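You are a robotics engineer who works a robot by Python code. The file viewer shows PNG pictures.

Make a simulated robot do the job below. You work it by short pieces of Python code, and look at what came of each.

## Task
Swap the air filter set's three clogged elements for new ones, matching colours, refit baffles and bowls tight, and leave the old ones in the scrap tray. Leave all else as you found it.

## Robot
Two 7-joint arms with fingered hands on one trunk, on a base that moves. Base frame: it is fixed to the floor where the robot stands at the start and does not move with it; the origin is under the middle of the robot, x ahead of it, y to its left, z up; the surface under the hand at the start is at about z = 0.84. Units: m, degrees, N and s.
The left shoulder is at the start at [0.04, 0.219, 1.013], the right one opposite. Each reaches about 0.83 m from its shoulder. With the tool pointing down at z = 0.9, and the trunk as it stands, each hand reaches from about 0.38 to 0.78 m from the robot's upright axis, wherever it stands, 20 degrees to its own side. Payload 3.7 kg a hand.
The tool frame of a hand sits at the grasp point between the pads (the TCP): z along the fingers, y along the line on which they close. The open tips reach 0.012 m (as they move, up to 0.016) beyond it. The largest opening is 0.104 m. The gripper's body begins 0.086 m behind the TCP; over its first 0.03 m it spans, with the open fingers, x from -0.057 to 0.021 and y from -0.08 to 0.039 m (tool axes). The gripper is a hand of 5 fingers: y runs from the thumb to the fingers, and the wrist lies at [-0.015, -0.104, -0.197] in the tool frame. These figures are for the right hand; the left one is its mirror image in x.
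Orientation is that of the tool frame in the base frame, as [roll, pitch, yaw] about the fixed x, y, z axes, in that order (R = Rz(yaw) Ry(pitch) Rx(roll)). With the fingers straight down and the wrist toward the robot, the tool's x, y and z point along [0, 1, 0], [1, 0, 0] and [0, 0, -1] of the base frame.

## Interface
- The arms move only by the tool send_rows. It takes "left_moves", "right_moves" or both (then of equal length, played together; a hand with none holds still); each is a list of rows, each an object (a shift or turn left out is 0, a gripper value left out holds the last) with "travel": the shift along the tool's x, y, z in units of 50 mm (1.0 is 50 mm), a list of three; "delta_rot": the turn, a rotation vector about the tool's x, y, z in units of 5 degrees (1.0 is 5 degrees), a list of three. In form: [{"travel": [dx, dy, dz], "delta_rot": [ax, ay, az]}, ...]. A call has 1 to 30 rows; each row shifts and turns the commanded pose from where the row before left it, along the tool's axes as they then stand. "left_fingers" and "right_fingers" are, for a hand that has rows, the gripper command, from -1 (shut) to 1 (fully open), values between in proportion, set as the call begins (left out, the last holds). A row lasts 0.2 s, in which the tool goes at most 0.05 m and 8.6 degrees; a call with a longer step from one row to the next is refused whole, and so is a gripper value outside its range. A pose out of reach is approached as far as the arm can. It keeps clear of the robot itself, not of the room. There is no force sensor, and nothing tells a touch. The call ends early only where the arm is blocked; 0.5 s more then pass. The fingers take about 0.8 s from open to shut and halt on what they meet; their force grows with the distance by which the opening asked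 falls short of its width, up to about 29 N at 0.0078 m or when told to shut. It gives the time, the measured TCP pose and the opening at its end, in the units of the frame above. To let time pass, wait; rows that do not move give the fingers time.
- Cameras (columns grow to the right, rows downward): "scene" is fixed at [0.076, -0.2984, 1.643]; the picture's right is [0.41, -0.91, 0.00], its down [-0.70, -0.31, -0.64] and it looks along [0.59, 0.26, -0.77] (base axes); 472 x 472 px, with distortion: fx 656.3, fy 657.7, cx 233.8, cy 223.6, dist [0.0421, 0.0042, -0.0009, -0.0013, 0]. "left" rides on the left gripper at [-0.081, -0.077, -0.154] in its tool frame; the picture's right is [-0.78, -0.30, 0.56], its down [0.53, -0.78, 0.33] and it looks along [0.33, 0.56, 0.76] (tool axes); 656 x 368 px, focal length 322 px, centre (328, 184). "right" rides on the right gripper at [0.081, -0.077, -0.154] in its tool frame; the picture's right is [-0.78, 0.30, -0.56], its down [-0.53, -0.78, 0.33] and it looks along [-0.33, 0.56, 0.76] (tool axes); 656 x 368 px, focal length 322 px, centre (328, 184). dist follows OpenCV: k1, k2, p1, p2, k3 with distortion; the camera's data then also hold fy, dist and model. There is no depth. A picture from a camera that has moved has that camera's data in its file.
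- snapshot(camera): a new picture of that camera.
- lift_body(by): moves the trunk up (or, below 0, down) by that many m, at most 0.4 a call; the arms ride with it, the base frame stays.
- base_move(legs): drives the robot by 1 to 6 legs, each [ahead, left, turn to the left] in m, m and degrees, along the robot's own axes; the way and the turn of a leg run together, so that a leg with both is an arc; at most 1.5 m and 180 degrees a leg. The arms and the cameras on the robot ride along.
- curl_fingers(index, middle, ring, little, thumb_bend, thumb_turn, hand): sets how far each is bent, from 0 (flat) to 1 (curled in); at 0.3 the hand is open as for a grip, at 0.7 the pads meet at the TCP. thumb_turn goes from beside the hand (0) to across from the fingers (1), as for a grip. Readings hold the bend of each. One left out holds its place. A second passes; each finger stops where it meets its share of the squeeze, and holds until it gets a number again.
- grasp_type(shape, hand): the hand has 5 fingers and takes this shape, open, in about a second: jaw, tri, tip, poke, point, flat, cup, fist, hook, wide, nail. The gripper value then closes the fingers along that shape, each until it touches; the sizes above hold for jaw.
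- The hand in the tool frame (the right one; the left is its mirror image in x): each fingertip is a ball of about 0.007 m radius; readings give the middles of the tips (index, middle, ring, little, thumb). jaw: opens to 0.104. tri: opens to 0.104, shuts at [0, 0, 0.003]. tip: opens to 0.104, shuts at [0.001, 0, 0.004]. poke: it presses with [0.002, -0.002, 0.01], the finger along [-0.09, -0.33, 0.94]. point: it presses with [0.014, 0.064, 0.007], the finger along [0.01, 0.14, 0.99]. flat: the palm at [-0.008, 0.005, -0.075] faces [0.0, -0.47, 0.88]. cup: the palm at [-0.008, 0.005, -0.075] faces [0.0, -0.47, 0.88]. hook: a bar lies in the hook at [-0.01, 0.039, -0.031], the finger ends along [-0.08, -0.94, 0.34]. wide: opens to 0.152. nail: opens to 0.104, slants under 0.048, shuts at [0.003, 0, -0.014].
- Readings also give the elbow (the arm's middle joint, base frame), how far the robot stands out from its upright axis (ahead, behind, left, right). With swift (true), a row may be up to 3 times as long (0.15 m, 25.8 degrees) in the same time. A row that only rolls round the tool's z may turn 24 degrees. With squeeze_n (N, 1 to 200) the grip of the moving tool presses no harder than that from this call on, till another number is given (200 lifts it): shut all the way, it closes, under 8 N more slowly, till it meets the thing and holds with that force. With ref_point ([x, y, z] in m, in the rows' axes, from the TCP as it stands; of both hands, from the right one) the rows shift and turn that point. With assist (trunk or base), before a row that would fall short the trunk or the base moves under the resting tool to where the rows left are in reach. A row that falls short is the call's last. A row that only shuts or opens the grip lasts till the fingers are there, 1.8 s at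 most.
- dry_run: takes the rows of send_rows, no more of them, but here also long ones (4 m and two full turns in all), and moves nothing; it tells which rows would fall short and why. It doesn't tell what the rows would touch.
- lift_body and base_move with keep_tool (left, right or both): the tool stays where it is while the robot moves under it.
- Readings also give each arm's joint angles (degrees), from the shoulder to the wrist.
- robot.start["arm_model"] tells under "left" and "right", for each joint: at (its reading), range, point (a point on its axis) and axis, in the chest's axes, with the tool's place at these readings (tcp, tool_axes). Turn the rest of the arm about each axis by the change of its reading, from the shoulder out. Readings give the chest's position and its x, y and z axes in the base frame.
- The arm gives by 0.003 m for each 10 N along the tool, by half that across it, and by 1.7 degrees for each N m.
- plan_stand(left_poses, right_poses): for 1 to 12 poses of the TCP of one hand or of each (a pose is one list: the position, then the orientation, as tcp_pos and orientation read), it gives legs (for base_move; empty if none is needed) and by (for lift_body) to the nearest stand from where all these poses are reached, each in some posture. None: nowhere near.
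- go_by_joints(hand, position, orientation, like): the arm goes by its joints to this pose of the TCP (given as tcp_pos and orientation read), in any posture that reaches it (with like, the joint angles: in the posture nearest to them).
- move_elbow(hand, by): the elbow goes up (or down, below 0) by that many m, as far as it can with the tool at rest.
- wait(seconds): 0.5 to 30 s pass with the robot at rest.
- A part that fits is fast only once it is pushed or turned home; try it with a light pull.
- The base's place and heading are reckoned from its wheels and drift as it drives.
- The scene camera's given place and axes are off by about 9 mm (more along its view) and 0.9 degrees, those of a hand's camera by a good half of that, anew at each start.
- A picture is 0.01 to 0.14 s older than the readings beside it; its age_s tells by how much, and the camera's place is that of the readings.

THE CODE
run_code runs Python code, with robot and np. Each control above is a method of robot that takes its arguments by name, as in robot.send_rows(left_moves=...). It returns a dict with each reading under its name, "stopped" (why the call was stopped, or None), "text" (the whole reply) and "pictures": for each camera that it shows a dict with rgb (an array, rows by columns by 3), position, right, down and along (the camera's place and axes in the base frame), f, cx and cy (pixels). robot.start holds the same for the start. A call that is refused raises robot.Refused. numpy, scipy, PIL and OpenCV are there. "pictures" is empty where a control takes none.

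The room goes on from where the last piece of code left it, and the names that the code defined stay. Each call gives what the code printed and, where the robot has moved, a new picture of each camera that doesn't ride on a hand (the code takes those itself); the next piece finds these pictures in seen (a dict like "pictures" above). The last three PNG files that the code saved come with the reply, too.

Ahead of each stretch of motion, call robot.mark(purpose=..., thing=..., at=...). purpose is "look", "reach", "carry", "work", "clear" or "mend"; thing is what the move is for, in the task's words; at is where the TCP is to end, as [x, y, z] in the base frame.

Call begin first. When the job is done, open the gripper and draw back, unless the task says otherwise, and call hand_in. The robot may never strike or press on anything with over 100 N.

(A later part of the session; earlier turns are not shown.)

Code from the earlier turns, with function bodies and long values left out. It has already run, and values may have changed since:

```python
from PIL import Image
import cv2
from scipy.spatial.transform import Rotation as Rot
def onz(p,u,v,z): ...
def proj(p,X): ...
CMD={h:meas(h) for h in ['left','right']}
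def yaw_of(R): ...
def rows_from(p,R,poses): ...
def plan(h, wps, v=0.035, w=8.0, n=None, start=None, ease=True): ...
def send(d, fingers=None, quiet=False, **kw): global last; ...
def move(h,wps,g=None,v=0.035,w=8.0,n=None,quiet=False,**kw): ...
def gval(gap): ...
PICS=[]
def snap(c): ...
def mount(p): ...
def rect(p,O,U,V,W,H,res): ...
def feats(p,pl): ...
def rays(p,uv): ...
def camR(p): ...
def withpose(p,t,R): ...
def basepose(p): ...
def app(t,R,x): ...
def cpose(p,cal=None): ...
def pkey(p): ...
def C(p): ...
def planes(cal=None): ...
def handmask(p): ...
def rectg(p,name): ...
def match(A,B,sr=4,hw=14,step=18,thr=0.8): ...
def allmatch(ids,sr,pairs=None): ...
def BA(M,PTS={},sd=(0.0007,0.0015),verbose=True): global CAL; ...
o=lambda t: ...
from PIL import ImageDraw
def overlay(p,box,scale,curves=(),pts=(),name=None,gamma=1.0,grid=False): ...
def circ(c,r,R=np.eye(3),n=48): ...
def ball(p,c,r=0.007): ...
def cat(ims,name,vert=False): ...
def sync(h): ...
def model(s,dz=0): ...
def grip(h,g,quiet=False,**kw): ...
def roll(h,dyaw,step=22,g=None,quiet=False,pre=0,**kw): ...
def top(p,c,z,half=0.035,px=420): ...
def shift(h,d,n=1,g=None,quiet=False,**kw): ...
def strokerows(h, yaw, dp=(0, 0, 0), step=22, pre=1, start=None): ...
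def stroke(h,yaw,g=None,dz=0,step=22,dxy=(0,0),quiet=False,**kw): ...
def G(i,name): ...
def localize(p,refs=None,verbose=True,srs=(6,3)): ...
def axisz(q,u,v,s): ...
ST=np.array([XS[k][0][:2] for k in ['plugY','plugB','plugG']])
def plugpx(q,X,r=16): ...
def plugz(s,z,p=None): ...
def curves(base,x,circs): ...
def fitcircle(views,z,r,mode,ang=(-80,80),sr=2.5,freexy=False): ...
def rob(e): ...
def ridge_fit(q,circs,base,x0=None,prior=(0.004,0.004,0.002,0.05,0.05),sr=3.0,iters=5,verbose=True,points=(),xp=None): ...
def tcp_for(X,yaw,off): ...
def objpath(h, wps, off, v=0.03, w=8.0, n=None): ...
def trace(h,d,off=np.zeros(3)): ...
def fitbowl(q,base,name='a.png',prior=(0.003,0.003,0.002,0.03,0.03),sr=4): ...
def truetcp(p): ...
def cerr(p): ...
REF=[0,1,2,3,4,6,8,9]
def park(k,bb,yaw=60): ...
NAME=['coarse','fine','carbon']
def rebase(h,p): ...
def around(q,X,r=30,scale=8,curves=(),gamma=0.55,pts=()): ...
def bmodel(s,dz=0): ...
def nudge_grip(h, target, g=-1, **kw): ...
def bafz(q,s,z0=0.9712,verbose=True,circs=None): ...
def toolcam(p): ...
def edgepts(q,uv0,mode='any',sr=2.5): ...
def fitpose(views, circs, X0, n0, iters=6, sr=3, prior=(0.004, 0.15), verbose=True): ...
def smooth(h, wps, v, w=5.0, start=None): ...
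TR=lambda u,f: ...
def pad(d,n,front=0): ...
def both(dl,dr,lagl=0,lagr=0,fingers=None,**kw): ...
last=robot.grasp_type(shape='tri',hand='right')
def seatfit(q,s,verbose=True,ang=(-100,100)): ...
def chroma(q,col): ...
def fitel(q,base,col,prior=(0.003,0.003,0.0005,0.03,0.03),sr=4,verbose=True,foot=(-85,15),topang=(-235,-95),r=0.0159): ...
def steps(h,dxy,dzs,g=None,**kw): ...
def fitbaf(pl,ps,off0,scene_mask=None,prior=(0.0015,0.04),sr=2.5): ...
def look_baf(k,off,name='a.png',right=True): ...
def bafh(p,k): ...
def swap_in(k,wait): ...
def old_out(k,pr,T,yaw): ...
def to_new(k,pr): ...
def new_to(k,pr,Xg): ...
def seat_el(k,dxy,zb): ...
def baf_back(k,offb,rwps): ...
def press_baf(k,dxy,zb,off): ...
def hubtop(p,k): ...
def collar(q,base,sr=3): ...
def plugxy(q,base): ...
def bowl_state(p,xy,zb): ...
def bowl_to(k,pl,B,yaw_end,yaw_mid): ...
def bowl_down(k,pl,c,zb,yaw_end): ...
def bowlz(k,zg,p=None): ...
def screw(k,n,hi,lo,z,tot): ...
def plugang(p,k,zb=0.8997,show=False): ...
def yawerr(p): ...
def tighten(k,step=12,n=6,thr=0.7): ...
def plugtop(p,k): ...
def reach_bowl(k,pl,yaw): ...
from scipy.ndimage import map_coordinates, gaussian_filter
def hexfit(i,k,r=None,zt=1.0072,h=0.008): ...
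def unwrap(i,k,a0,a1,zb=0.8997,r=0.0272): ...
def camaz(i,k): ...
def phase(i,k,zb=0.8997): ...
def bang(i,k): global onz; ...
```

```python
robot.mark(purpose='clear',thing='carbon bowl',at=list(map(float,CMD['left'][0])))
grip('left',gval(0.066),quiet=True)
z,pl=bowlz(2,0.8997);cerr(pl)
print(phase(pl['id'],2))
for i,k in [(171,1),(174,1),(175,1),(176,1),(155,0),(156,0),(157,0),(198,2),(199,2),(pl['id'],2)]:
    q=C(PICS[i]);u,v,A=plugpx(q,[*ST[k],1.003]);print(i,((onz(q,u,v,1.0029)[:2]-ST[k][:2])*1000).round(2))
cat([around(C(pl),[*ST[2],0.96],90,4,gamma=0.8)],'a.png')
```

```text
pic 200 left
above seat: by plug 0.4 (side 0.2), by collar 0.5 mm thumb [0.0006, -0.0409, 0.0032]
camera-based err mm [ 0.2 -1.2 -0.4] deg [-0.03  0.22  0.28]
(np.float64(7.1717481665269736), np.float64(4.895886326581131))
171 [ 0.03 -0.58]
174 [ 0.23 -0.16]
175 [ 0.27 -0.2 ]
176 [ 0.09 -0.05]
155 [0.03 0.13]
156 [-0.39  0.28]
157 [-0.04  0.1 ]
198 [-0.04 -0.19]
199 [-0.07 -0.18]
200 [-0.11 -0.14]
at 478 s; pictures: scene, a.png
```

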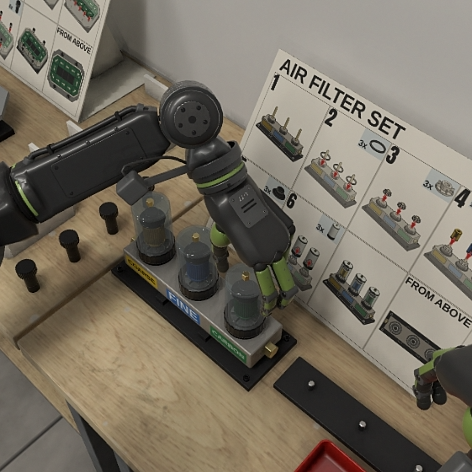

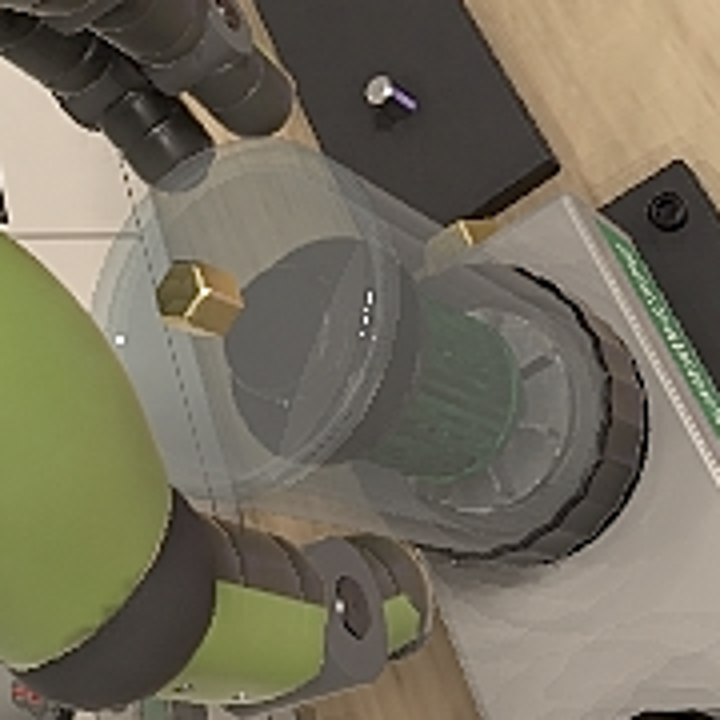

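```python
rebase('left',pl);p0=CMD['left'][0].copy();s=np.array(ST[1][:2]);dn=(s-p0[:2])/np.linalg.norm(s-p0[:2])
robot.mark(purpose='reach',thing='fine bowl',at=[float(s[0]),float(s[1]),0.9826])
d=plan('left',[([*p0[:2],1.017],-21),([*(p0[:2]+0.012*dn),1.033],-12),([*(s-0.012*dn),1.033],12),([*s,1.017],20),([*s,0.9826],22)],v=0.024)
t=robot.dry_run(left_moves=d[0])['text'];print(len(d[0]),t[:60]);assert t.startswith('every')
send({'left':d})
z,pl=bowlz(1,0.8997);cerr(pl);print(phase(pl['id'],1),truetcp(pl)[0][:2]-s)
cat([around(C(pl),[*ST[1],0.96],90,4,gamma=0.8)],'a.png')
```

```text
9 every row is in reach
left fingertips at the last pose, as n
left t=480.1 pos [ 0.5303 -0.0452  0.9826] yaw 22.1 err mm [-0.1 -0.4  0. ] deg [-0.04  0.09  0.1 ] gap 0.0658 stopped None
pic 201 left
above seat: by plug 0.6 (side 0.0), by collar 0.9 mm thumb [0.0006, -0.0409, 0.0032]
camera-based err mm [-1.1 -0.2 -0.3] deg [0.02 0.13 0.09]
(np.float64(11.913727240798874), np.float64(4.275537379133204)) [-0.0011 -0.0002]
at 480 s; pictures: scene, a.png
```

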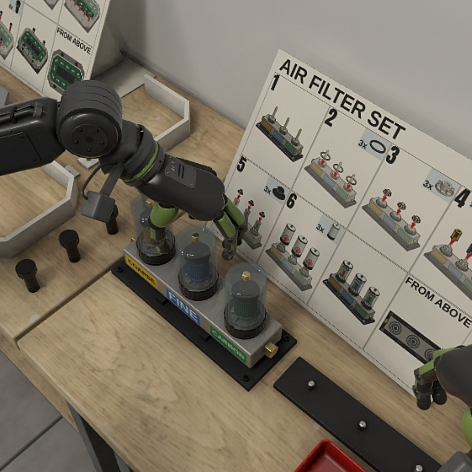

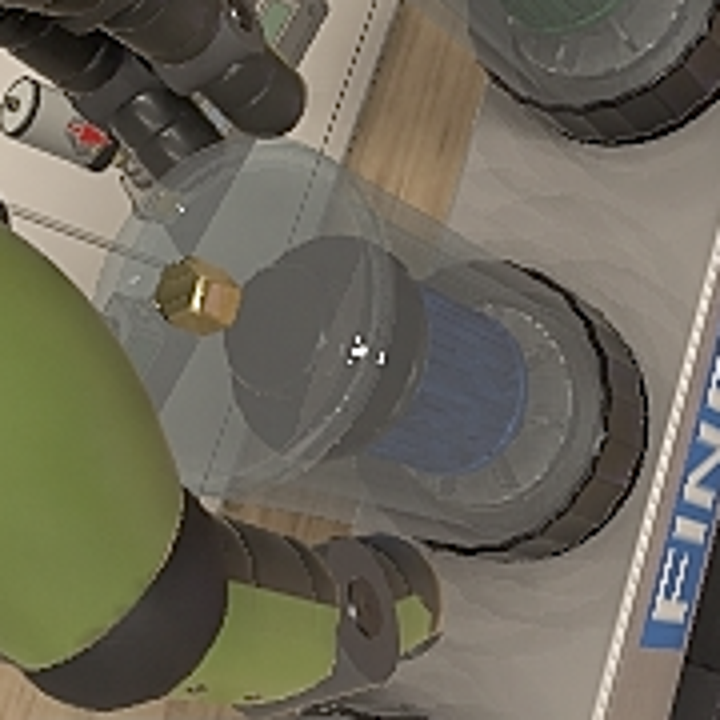

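```python
robot.mark(purpose='work',thing='fine bowl',at=[float(s[0]),float(s[1]),0.9826])
y0,e0=yawerr(pl)
def chk(k):
    p=snap('left');localize(p,refs=REF+[21,31,33,42],verbose=False);y,e=yawerr(p)
    print('yaw',round(yaw_of(CMD['left'][1])),'give %.2f'%(y-y0),'facet %.1f'%phase(p['id'],k)[0],(e-e0).round(1),np.array(last['left_fingertips'])[[0,1,4],:2].ravel()*1000,last['stopped']);return p,y-y0,e-e0
roll('left',-20,5.1,g=-1,pre=1,squeeze_n=29,quiet=True)
p,gv,e=chk(1)
a=[unwrap(i,1,-290,-130) for i in (201,p['id'])]
cat([Image.fromarray((255*(np.clip(x/130.,0,1))**0.8).astype(np.uint8)) for x in a]+[around(C(p),[*ST[1],0.96],90,4,gamma=0.8)],'a.png',vert=True)
```

```text
pic 202 left
yaw 2 give 1.51 facet 11.5 [ 2.9  0.7 -0.2] [ -8.3  28.7  10.5  27.8  -9.  -28. ] None
at 482 s; pictures: scene, a.png
```

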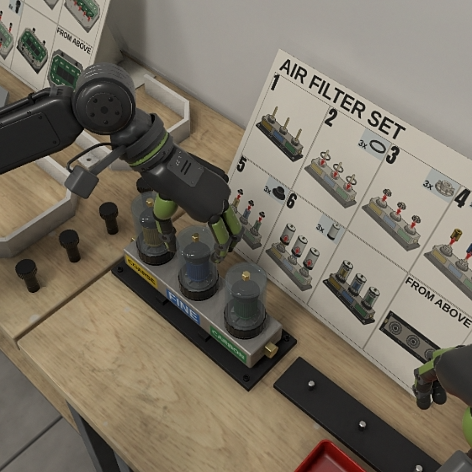

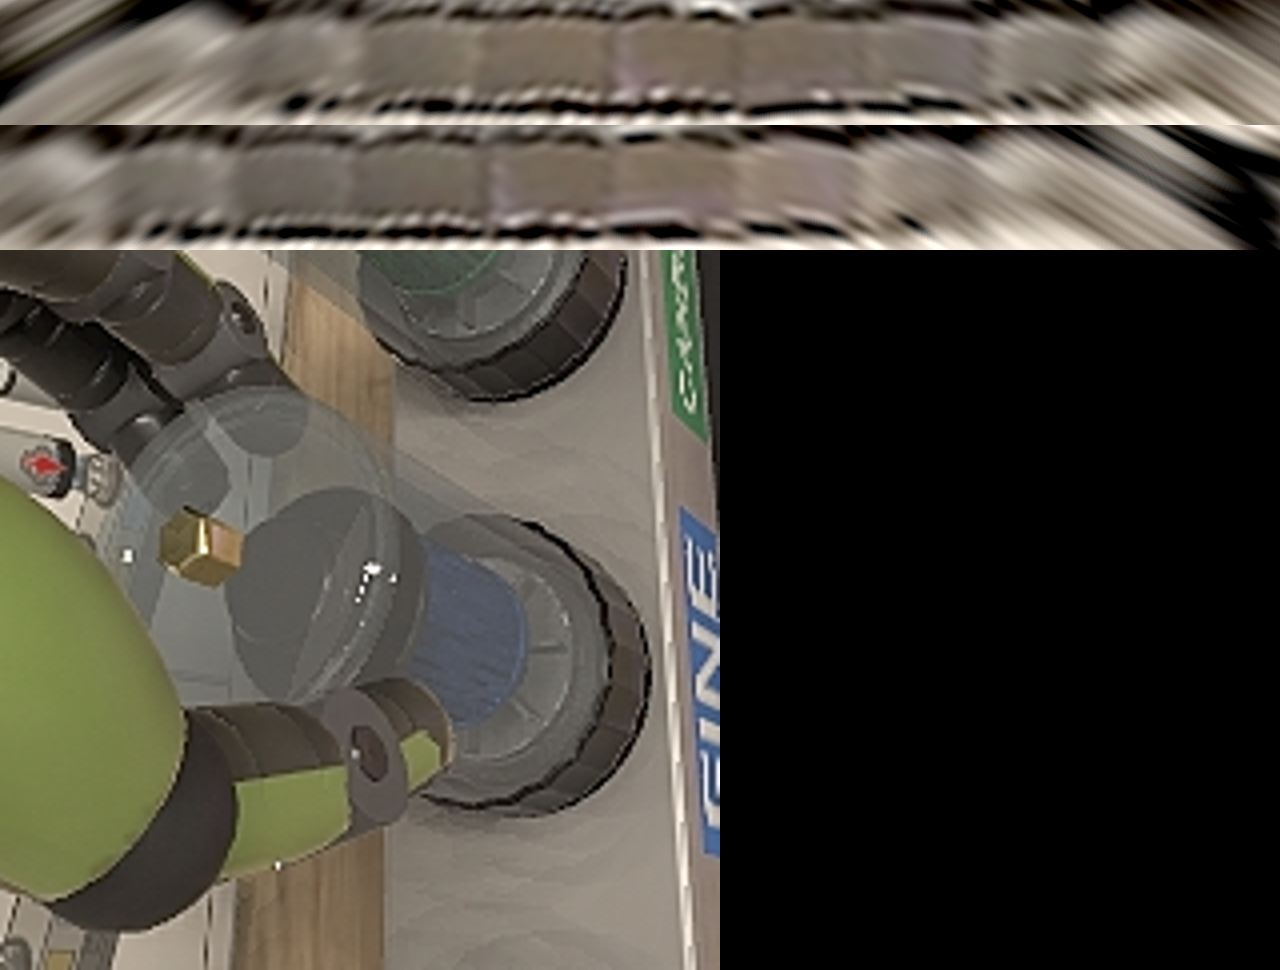

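```python
roll('left',-7,3.6,quiet=True)
p,gv,e=chk(1)
a=[unwrap(i,1,-300,-140) for i in (201,202,p['id'])]
cat([Image.fromarray((255*(np.clip(x/130.,0,1))**0.8).astype(np.uint8)) for x in a]+[cat([hexfit(i,1)[1] for i in (201,202,p['id'])],'a.png')],'a.png',vert=True)
```

```text
pic 203 left
yaw -5 give 2.48 facet 10.2 [ 2.   0.  -0.2] [ -7.4  28.6  11.1  26.6  -9.6 -28.4] None
at 483 s; pictures: scene, a.png
```

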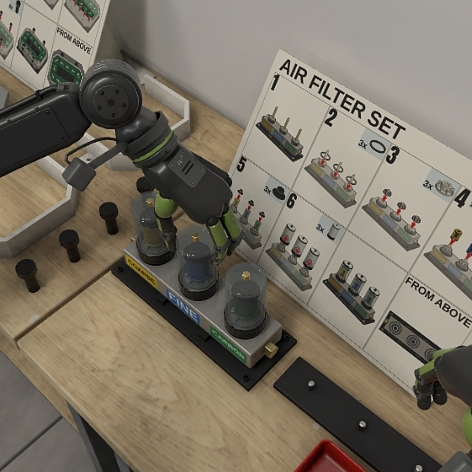

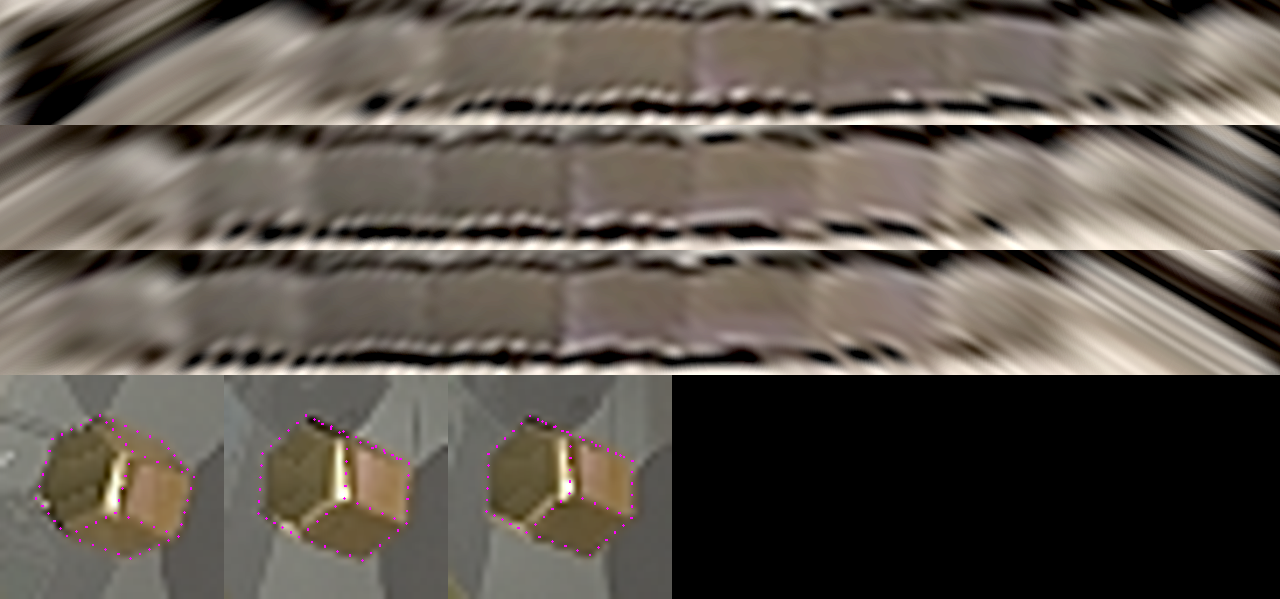

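```python
def hop(k0,k1,yaw):
    global pl
    robot.mark(purpose='clear',thing=NAME[k0]+' bowl',at=list(map(float,CMD['left'][0])))
    grip('left',gval(0.066),quiet=True)
    z,pl=bowlz(k0,0.8997);print('released: facet %.1f'%phase(pl['id'],k0)[0],last['left_fingertips'])
    rebase('left',pl);p0=CMD['left'][0].copy();s=np.array(ST[k1][:2]);dn=(s-p0[:2])/np.linalg.norm(s-p0[:2]);ya=yaw_of(CMD['left'][1]);Y=lambda a:ya+(yaw-ya)*a
    robot.mark(purpose='reach',thing=NAME[k1]+' bowl',at=[float(s[0]),float(s[1]),0.9826])
    d=plan('left',[([*p0[:2],1.017],Y(0.03)),([*(p0[:2]+0.012*dn),1.033],Y(0.2)),([*(s-0.012*dn),1.033],Y(0.8)),([*s,1.017],Y(0.96)),([*s,0.9826],yaw)],v=0.026)
    t=robot.dry_run(left_moves=d[0])['text'];assert t.startswith('every'),t
    send({'left':d})
    z,pl=bowlz(k1,0.8997);cerr(pl);print('facet %.1f'%phase(pl['id'],k1)[0],(truetcp(pl)[0][:2]-s)*1000)
    cat([around(C(pl),[*ST[k1],0.96],90,4,gamma=0.8)],'a.png')
hop(1,2,26)
```

```text
pic 204 left
above seat: by plug 0.6 (side 0.1), by collar 0.8 mm thumb [-0.0011, -0.0405, 0.0037]
released: facet 11.5 [[-0.0088, 0.0394, 0.0047], [0.009, 0.0398, 0.0044], [0.0253, -0.0069, -0.0588], [0.036, -0.0084, -0.065], [-0.0011, -0.0405, 0.0037]]
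left t=487.0 pos [ 0.5043 -0.1254  0.9838] yaw 26.4 err mm [3.3 0.3 1.2] deg [0.05 0.13 0.4 ] gap 0.0657 stopped None
pic 205 left
above seat: by plug 0.6 (side 0.1), by collar 0.6 mm thumb [-0.0011, -0.0405, 0.0037]
camera-based err mm [2.  0.5 0.9] deg [0.09 0.07 0.25]
facet 6.8 [2.0378 0.5062]
at 487 s; pictures: scene, a.png
```

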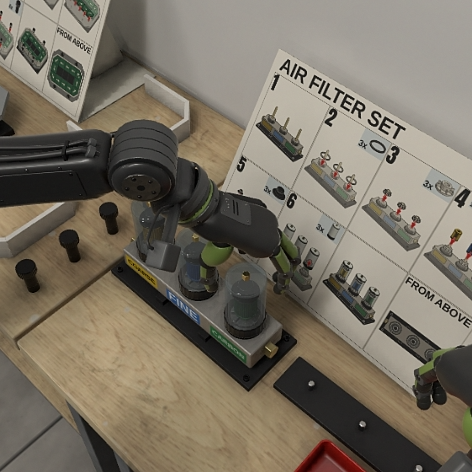

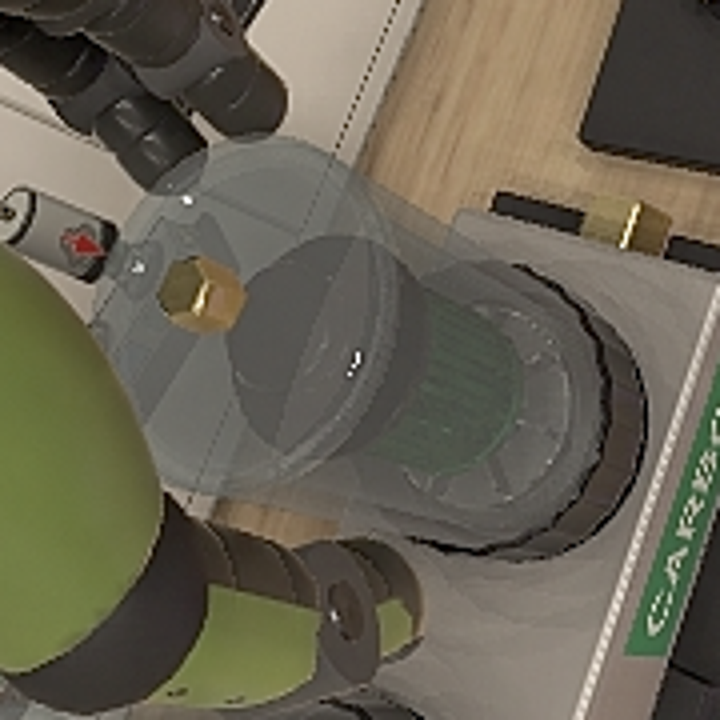

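```python
def snug(k,deg):
    global y0,e0
    s=np.array(ST[k][:2]);robot.mark(purpose='work',thing=NAME[k]+' bowl',at=[float(s[0]),float(s[1]),0.9826])
    rebase('left',pl);y0,e0=yawerr(pl);p0,R=CMD['left'];tg=np.array([*(s-[0.0005,0]),0.9826])
    N=int(np.ceil(deg/5.1));R1=R@Rot.from_euler('z',deg,degrees=True).as_matrix()
    rows=rows_from(p0,R,[(tg,R)])+[{'travel':[0,0,0]}]*4+[{'delta_rot':[0,0,deg/N/5]}]*N
    send({'left':(rows,(tg,R1))},{'left':-1},True,squeeze_n=29)
    p,gv,e=chk(k);m=round(camaz(pl['id'],k)/10)*10-10
    a=[unwrap(i,k,m-80,m+80) for i in (pl['id'],p['id'])]
    cat([Image.fromarray((255*(np.clip(x/130.,0,1))**0.8).astype(np.uint8)) for x in a]+[cat([hexfit(i,k)[1] for i in (pl['id'],p['id'])],'a.png')],'a.png',vert=True)
    return p
p=snug(2,24)
```

```text
pic 206 left
yaw 2 give 1.19 facet 6.7 [ 0.2 -0.8  0.2] [ -7.8  28.    9.4  27.5  -9.  -27.7] None
at 489 s; pictures: scene, a.png
```

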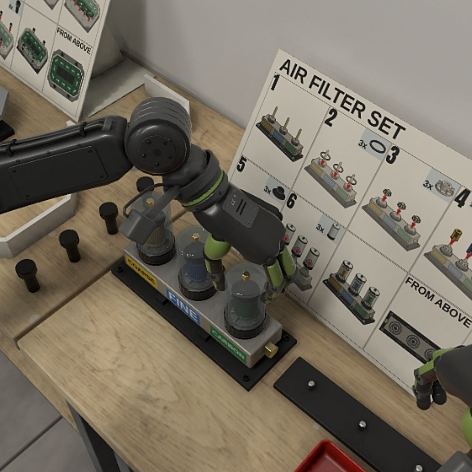

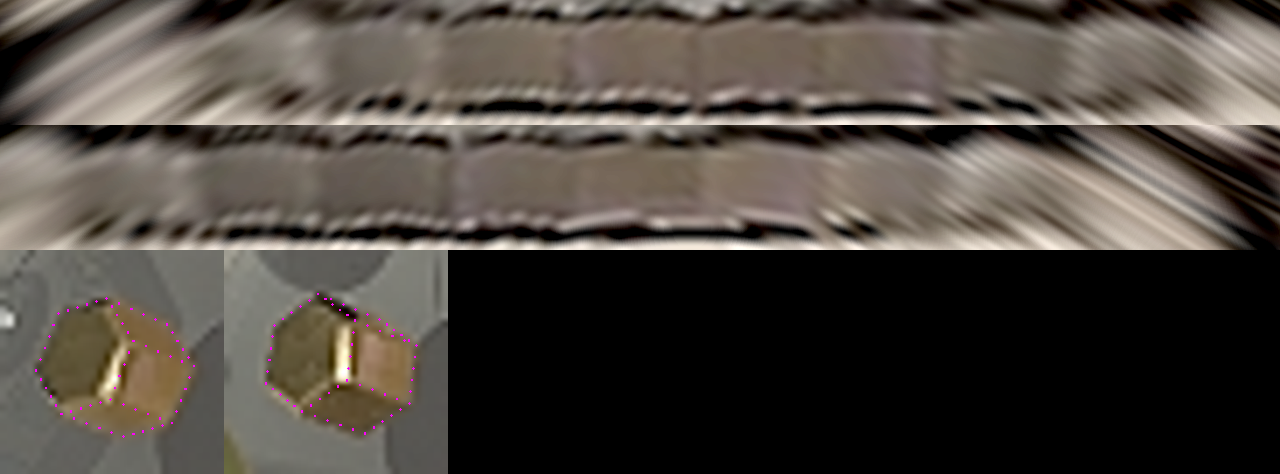

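```python
roll('left',-6,3.1,quiet=True)
p,gv,e=chk(2)
a=[unwrap(i,2,-300,-140) for i in (205,206,p['id'])]
cat([Image.fromarray((255*(np.clip(x/130.,0,1))**0.8).astype(np.uint8)) for x in a]+[cat([hexfit(i,2)[1] for i in (205,206,p['id'])],'a.png')],'a.png',vert=True)
```

```text
pic 207 left
yaw -4 give 1.89 facet 5.3 [-1.  -0.8  0.4] [ -9.3  28.7  11.6  26.6  -9.  -27.7] None
at 491 s; pictures: scene, a.png
```

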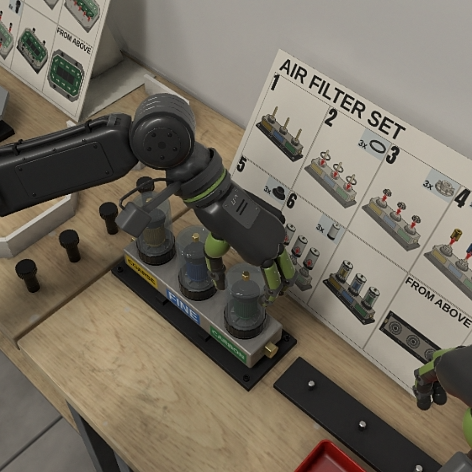

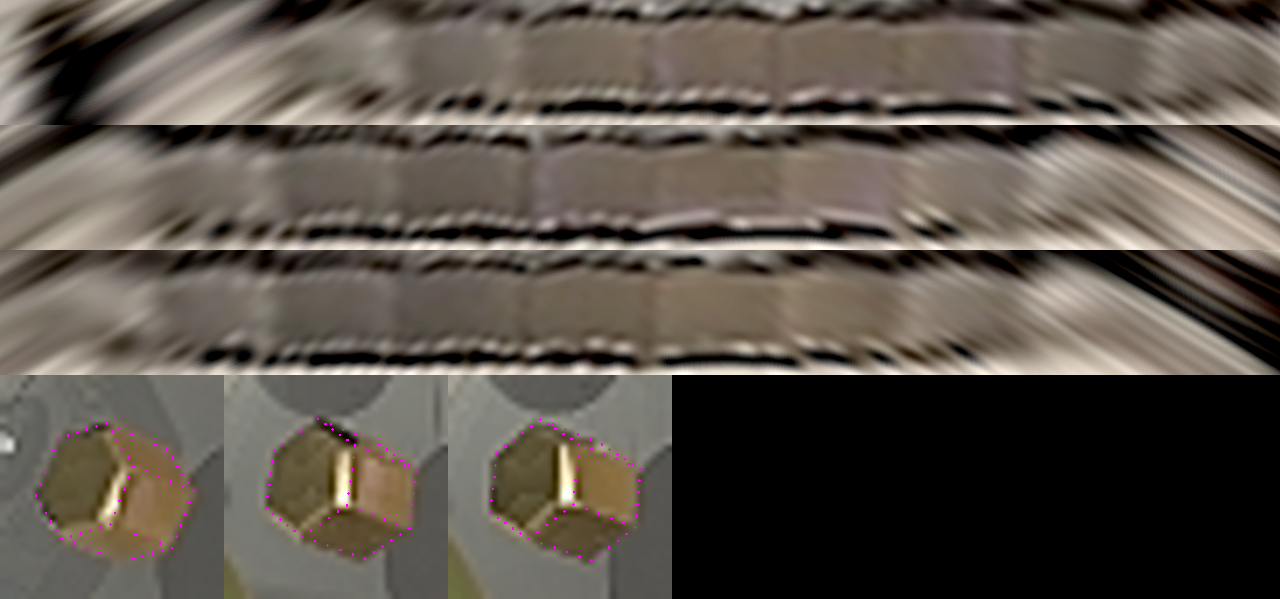

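```python
hop(2,0,28)
```

```text
pic 208 left
above seat: by plug 0.6 (side 0.0), by collar 0.8 mm thumb [-0.0011, -0.0407, 0.003]
released: facet 7.0 [[-0.0088, 0.0399, 0.0035], [0.0083, 0.0401, 0.0039], [0.025, -0.0071, -0.0567], [0.036, -0.0077, -0.0622], [-0.0011, -0.0407, 0.003]]
left t=495.1 pos [0.562  0.0368 0.983 ] yaw 28.3 err mm [1.9 0.9 0.4] deg [0.18 0.09 0.3 ] gap 0.0658 stopped None
pic 209 left
above seat: by plug 0.2 (side 0.2), by collar 0.4 mm thumb [-0.0011, -0.0407, 0.003]
camera-based err mm [1.5 0.5 0.4] deg [0.17 0.14 0.25]
facet 12.0 [1.4532 0.4994]
at 495 s; pictures: scene, a.png
```

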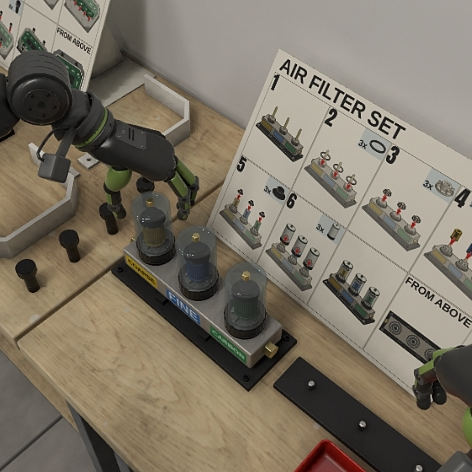

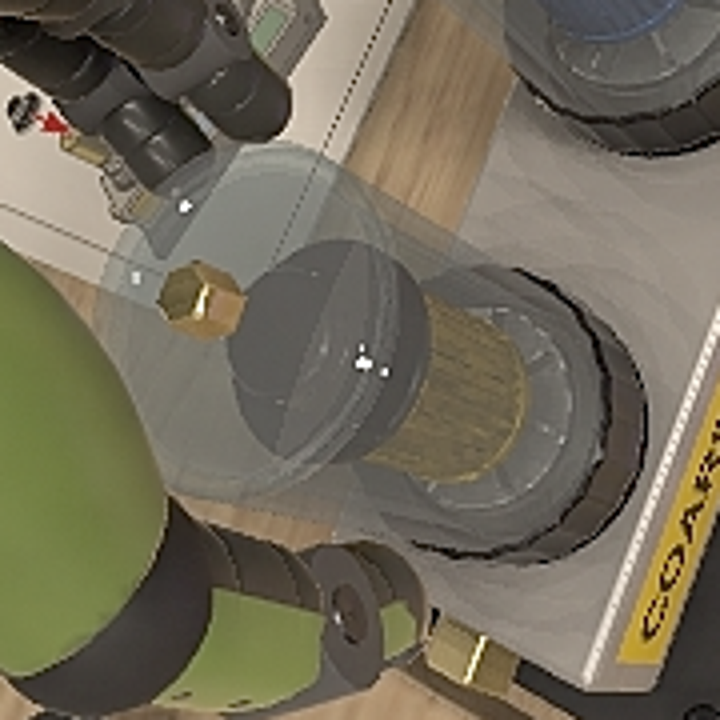

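```python
p=snug(0,29)
```

```text
pic 210 left
yaw -1 give 1.67 facet 11.4 [-0.5 -0.6  0.3] [ -8.   27.6  11.4  27.1 -11.5 -26.6] None
at 498 s; pictures: scene, a.png
```

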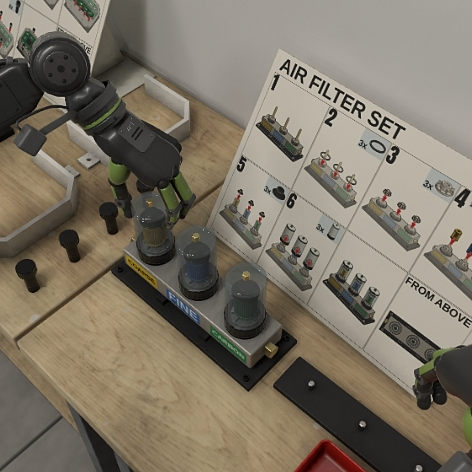

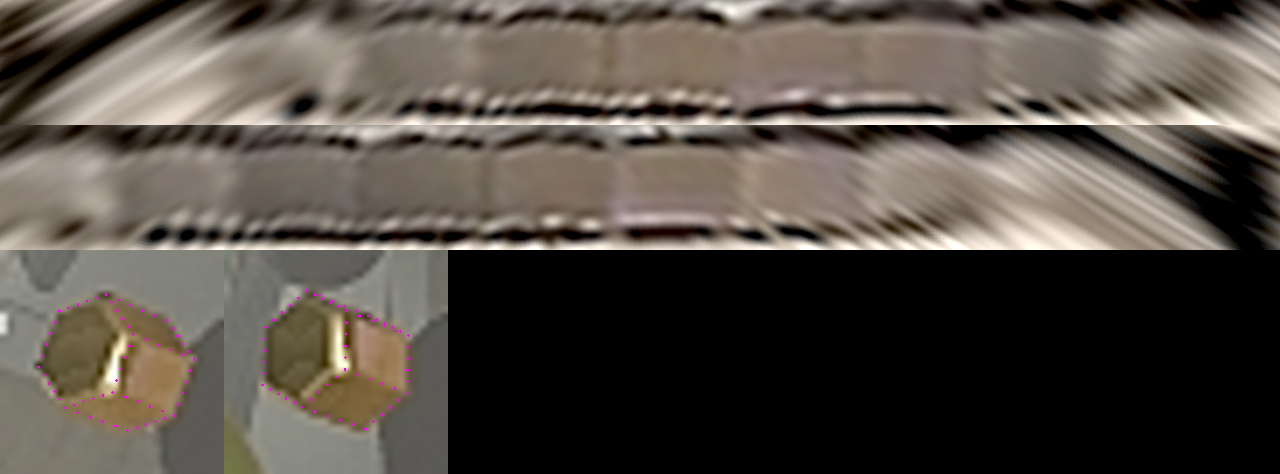

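```python
roll('left',-5,2.6,quiet=True)
p,gv,e=chk(0)
a=[unwrap(i,0,-290,-130) for i in (209,210,p['id'])]
cat([Image.fromarray((255*(np.clip(x/130.,0,1))**0.8).astype(np.uint8)) for x in a]+[cat([hexfit(i,0)[1] for i in (209,210,p['id'])],'a.png')],'a.png',vert=True)
print({k:v for k,v in robot.start.items() if 'tcp' in k or 'orient' in k})
```

```text
pic 211 left
yaw -6 give 1.87 facet 11.3 [-2.2 -0.8  0.2] [ -9.5  25.9  11.4  27.5 -11.5 -26.6] None
{'left_tcp_pos': [0.5883, 0.0597, 1.1101], 'left_orientation': [-179.9, 0.0, 90.1], 'right_tcp_pos': [0.4137, -0.2671, 1.0791], 'right_orientation': [180.0, 0.0, 90.0]}
at 498 s; pictures: scene, a.png
```

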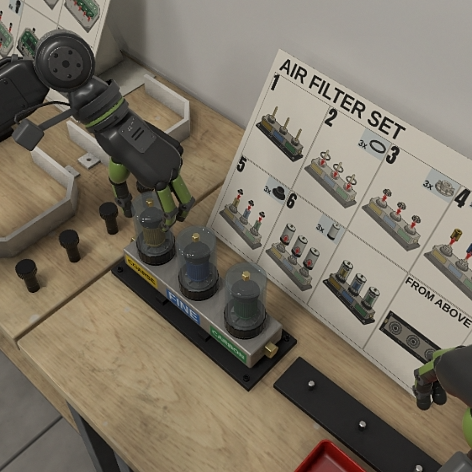

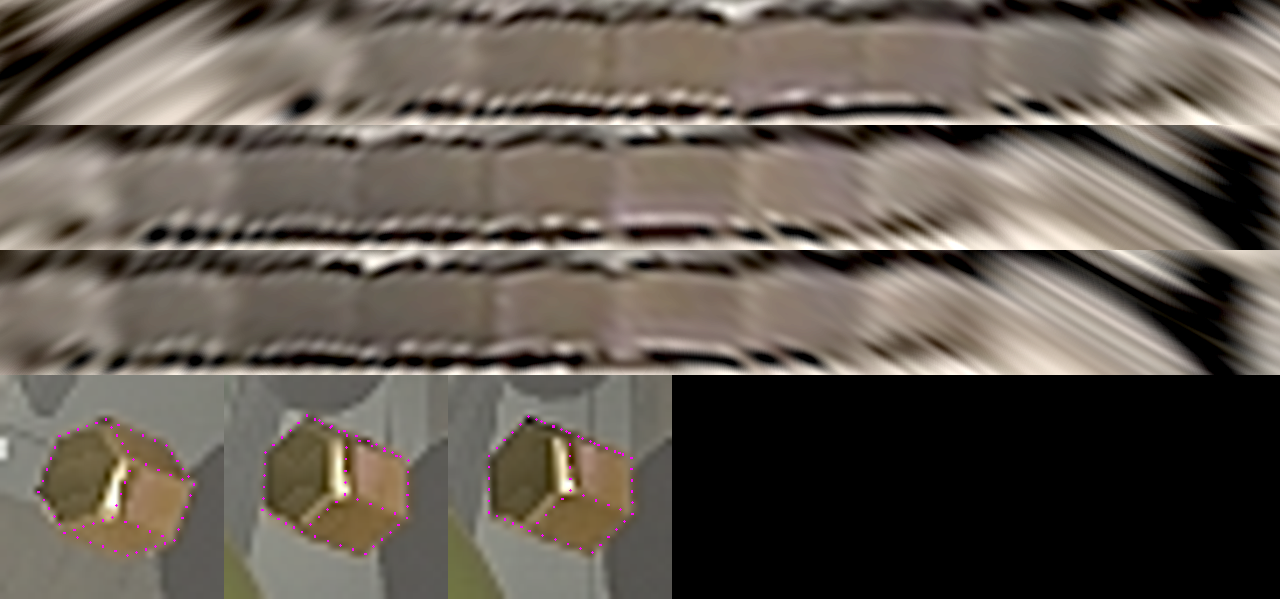

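```python
goal=[0.45,0.13,1.10]
robot.mark(purpose='clear',thing='coarse bowl',at=goal)
grip('left',gval(0.068),quiet=True)
z,pl=bowlz(0,0.8997);print('facet %.1f'%phase(pl['id'],0)[0])
rebase('left',pl);p0=CMD['left'][0].copy()
move('left',[([*p0[:2],1.03],-4)],v=0.024,quiet=True)
d=plan('left',[([p0[0]-0.02,p0[1]+0.015,1.065],10),(goal,60)],v=0.035)
t=robot.dry_run(left_moves=d[0])['text'];assert t.startswith('every'),t
send({'left':d,'right':([{'travel':[0,0,0]}]*len(d[0]),CMD['right'])},{'left':1,'right':1})
pl=snap('left');pr=snap('right');ps=snap('scene')
Image.fromarray(np.asarray(pl['rgb']).astype(np.uint8)).resize((1312,736),Image.BICUBIC).save('a.png')
Image.fromarray(np.asarray(pr['rgb']).astype(np.uint8)).resize((1312,736),Image.BICUBIC).save('b.png')
first=robot.start['pictures']['scene']
cat([Image.fromarray(np.asarray(x['rgb']).astype(np.uint8)).resize((944,944),Image.BICUBIC) for x in (first,ps)],'c.png')
```

```text
pic 212 left
above seat: by plug 0.3 (side 0.0), by collar 0.4 mm thumb [-0.0001, -0.0413, 0.0027]
facet 11.8
left t=503.1 pos [0.4493 0.1294 1.0993] yaw 60.2 err mm [-0.7 -0.6 -0.7] deg [ 0.21 -0.24  0.2 ] gap 0.0972 stopped None
right t=503.1 pos [ 0.39   -0.3807  1.0393] yaw 130.0 err mm [ 0.  -0.7 -0.7] deg [-0.06  0.08 -0.  ] gap 0.1027 stopped None
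pic 213 left
pic 214 right
pic 215 scene
at 503 s; pictures: scene, a.png, b.png, c.png
```

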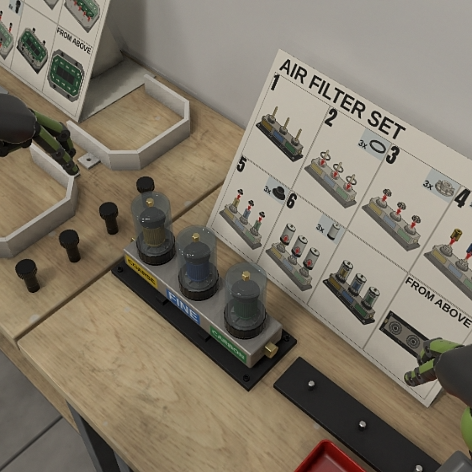

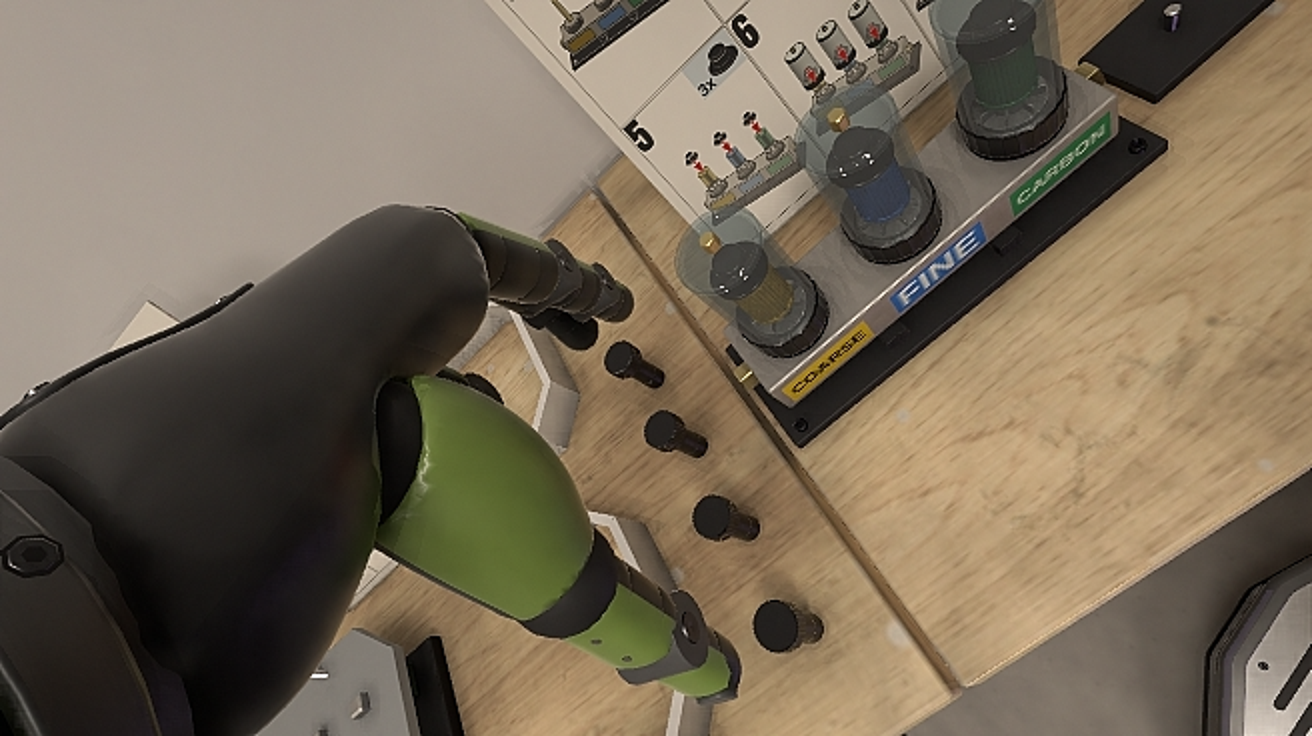

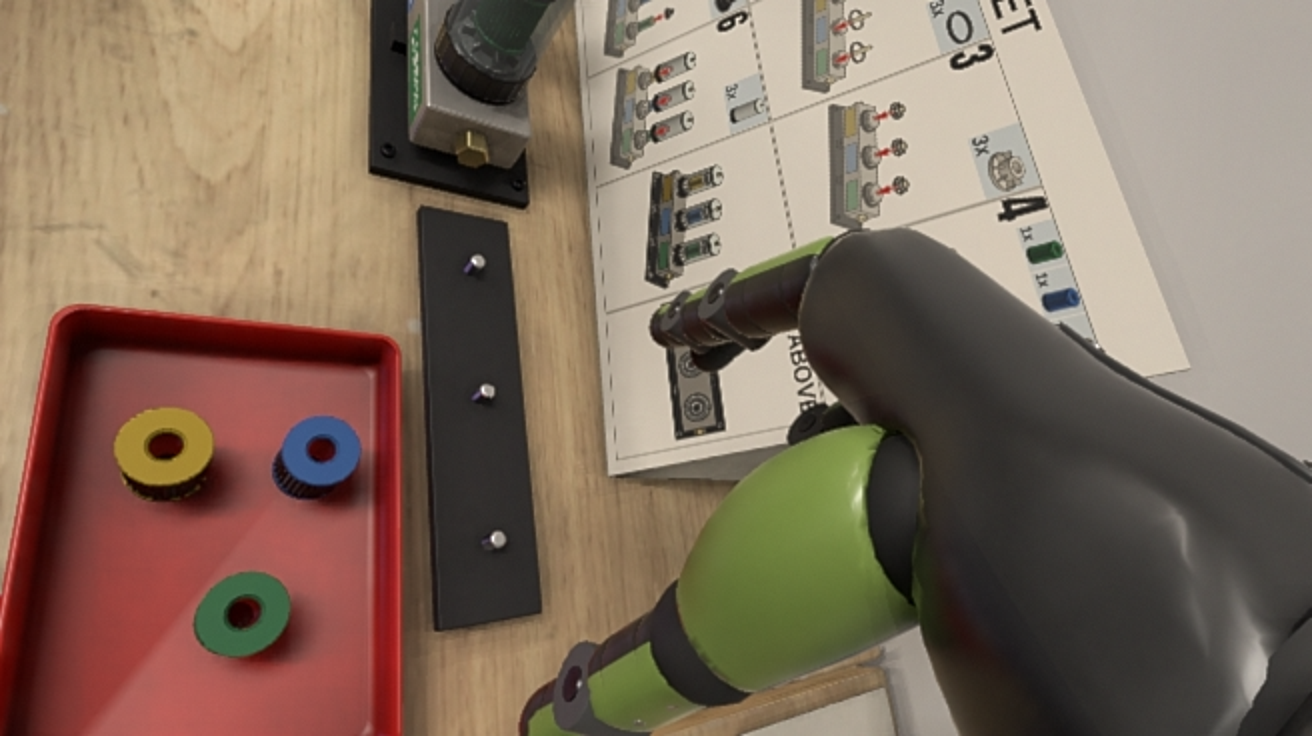

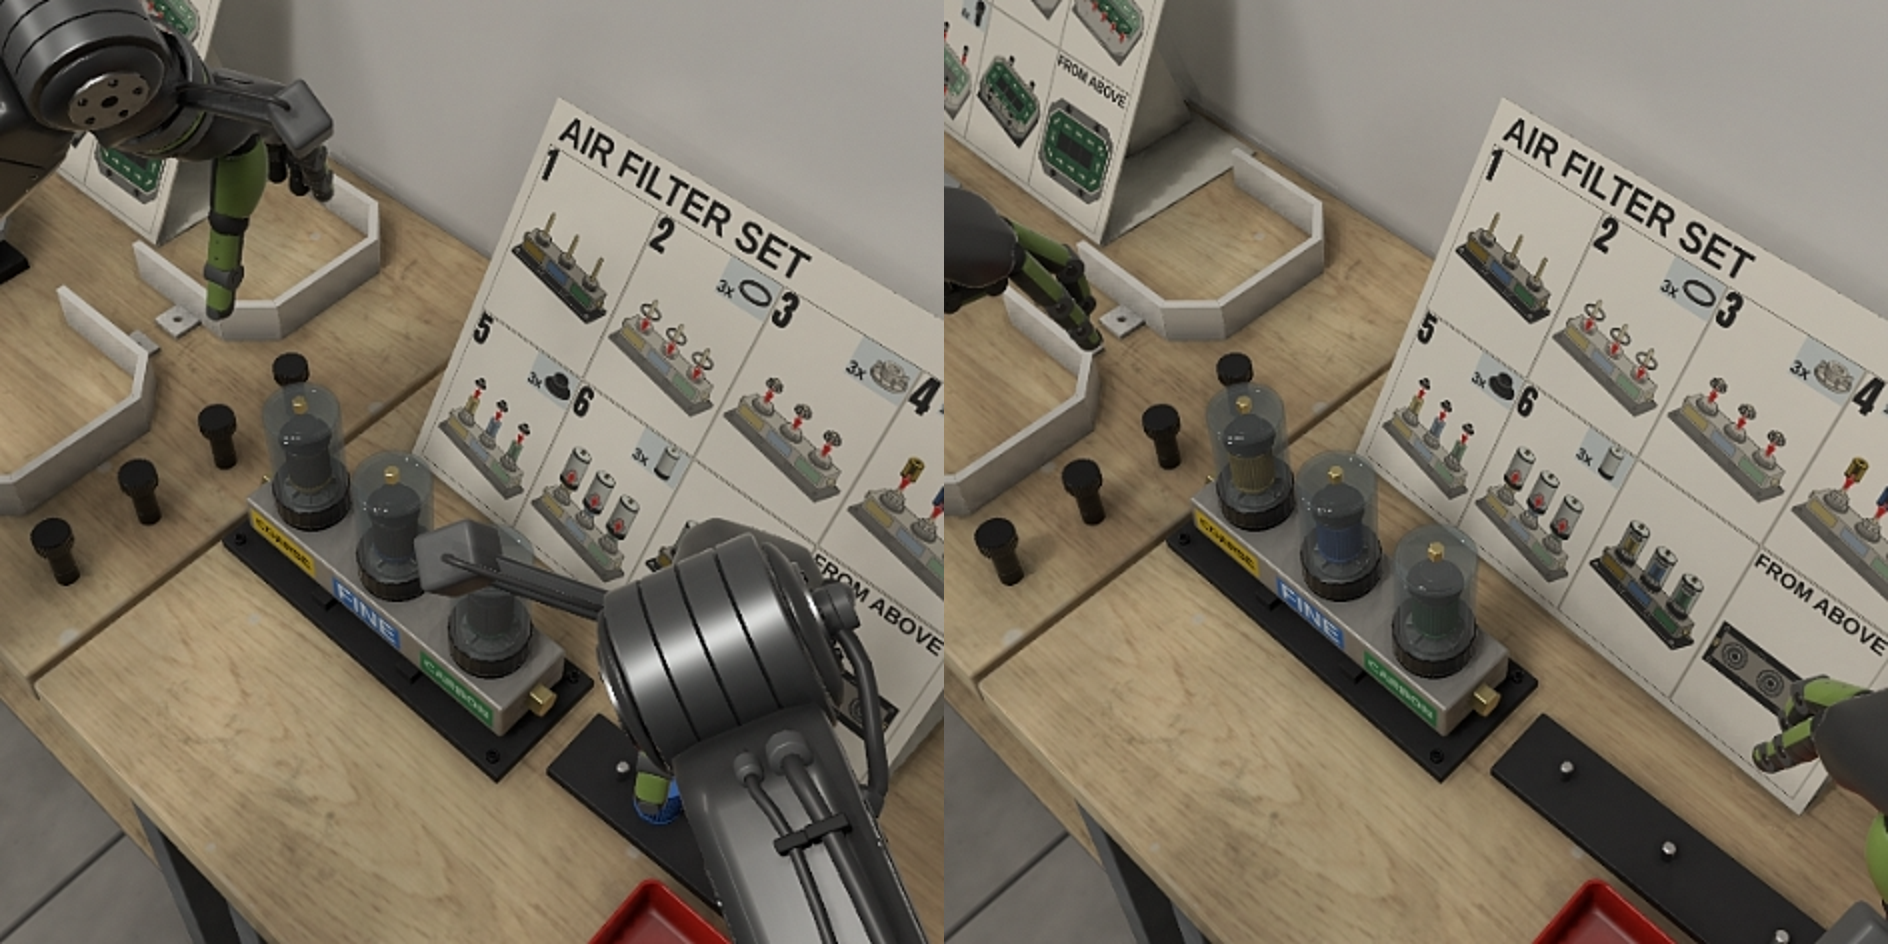

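Request:
hand_in()

```text
Handed in.
```

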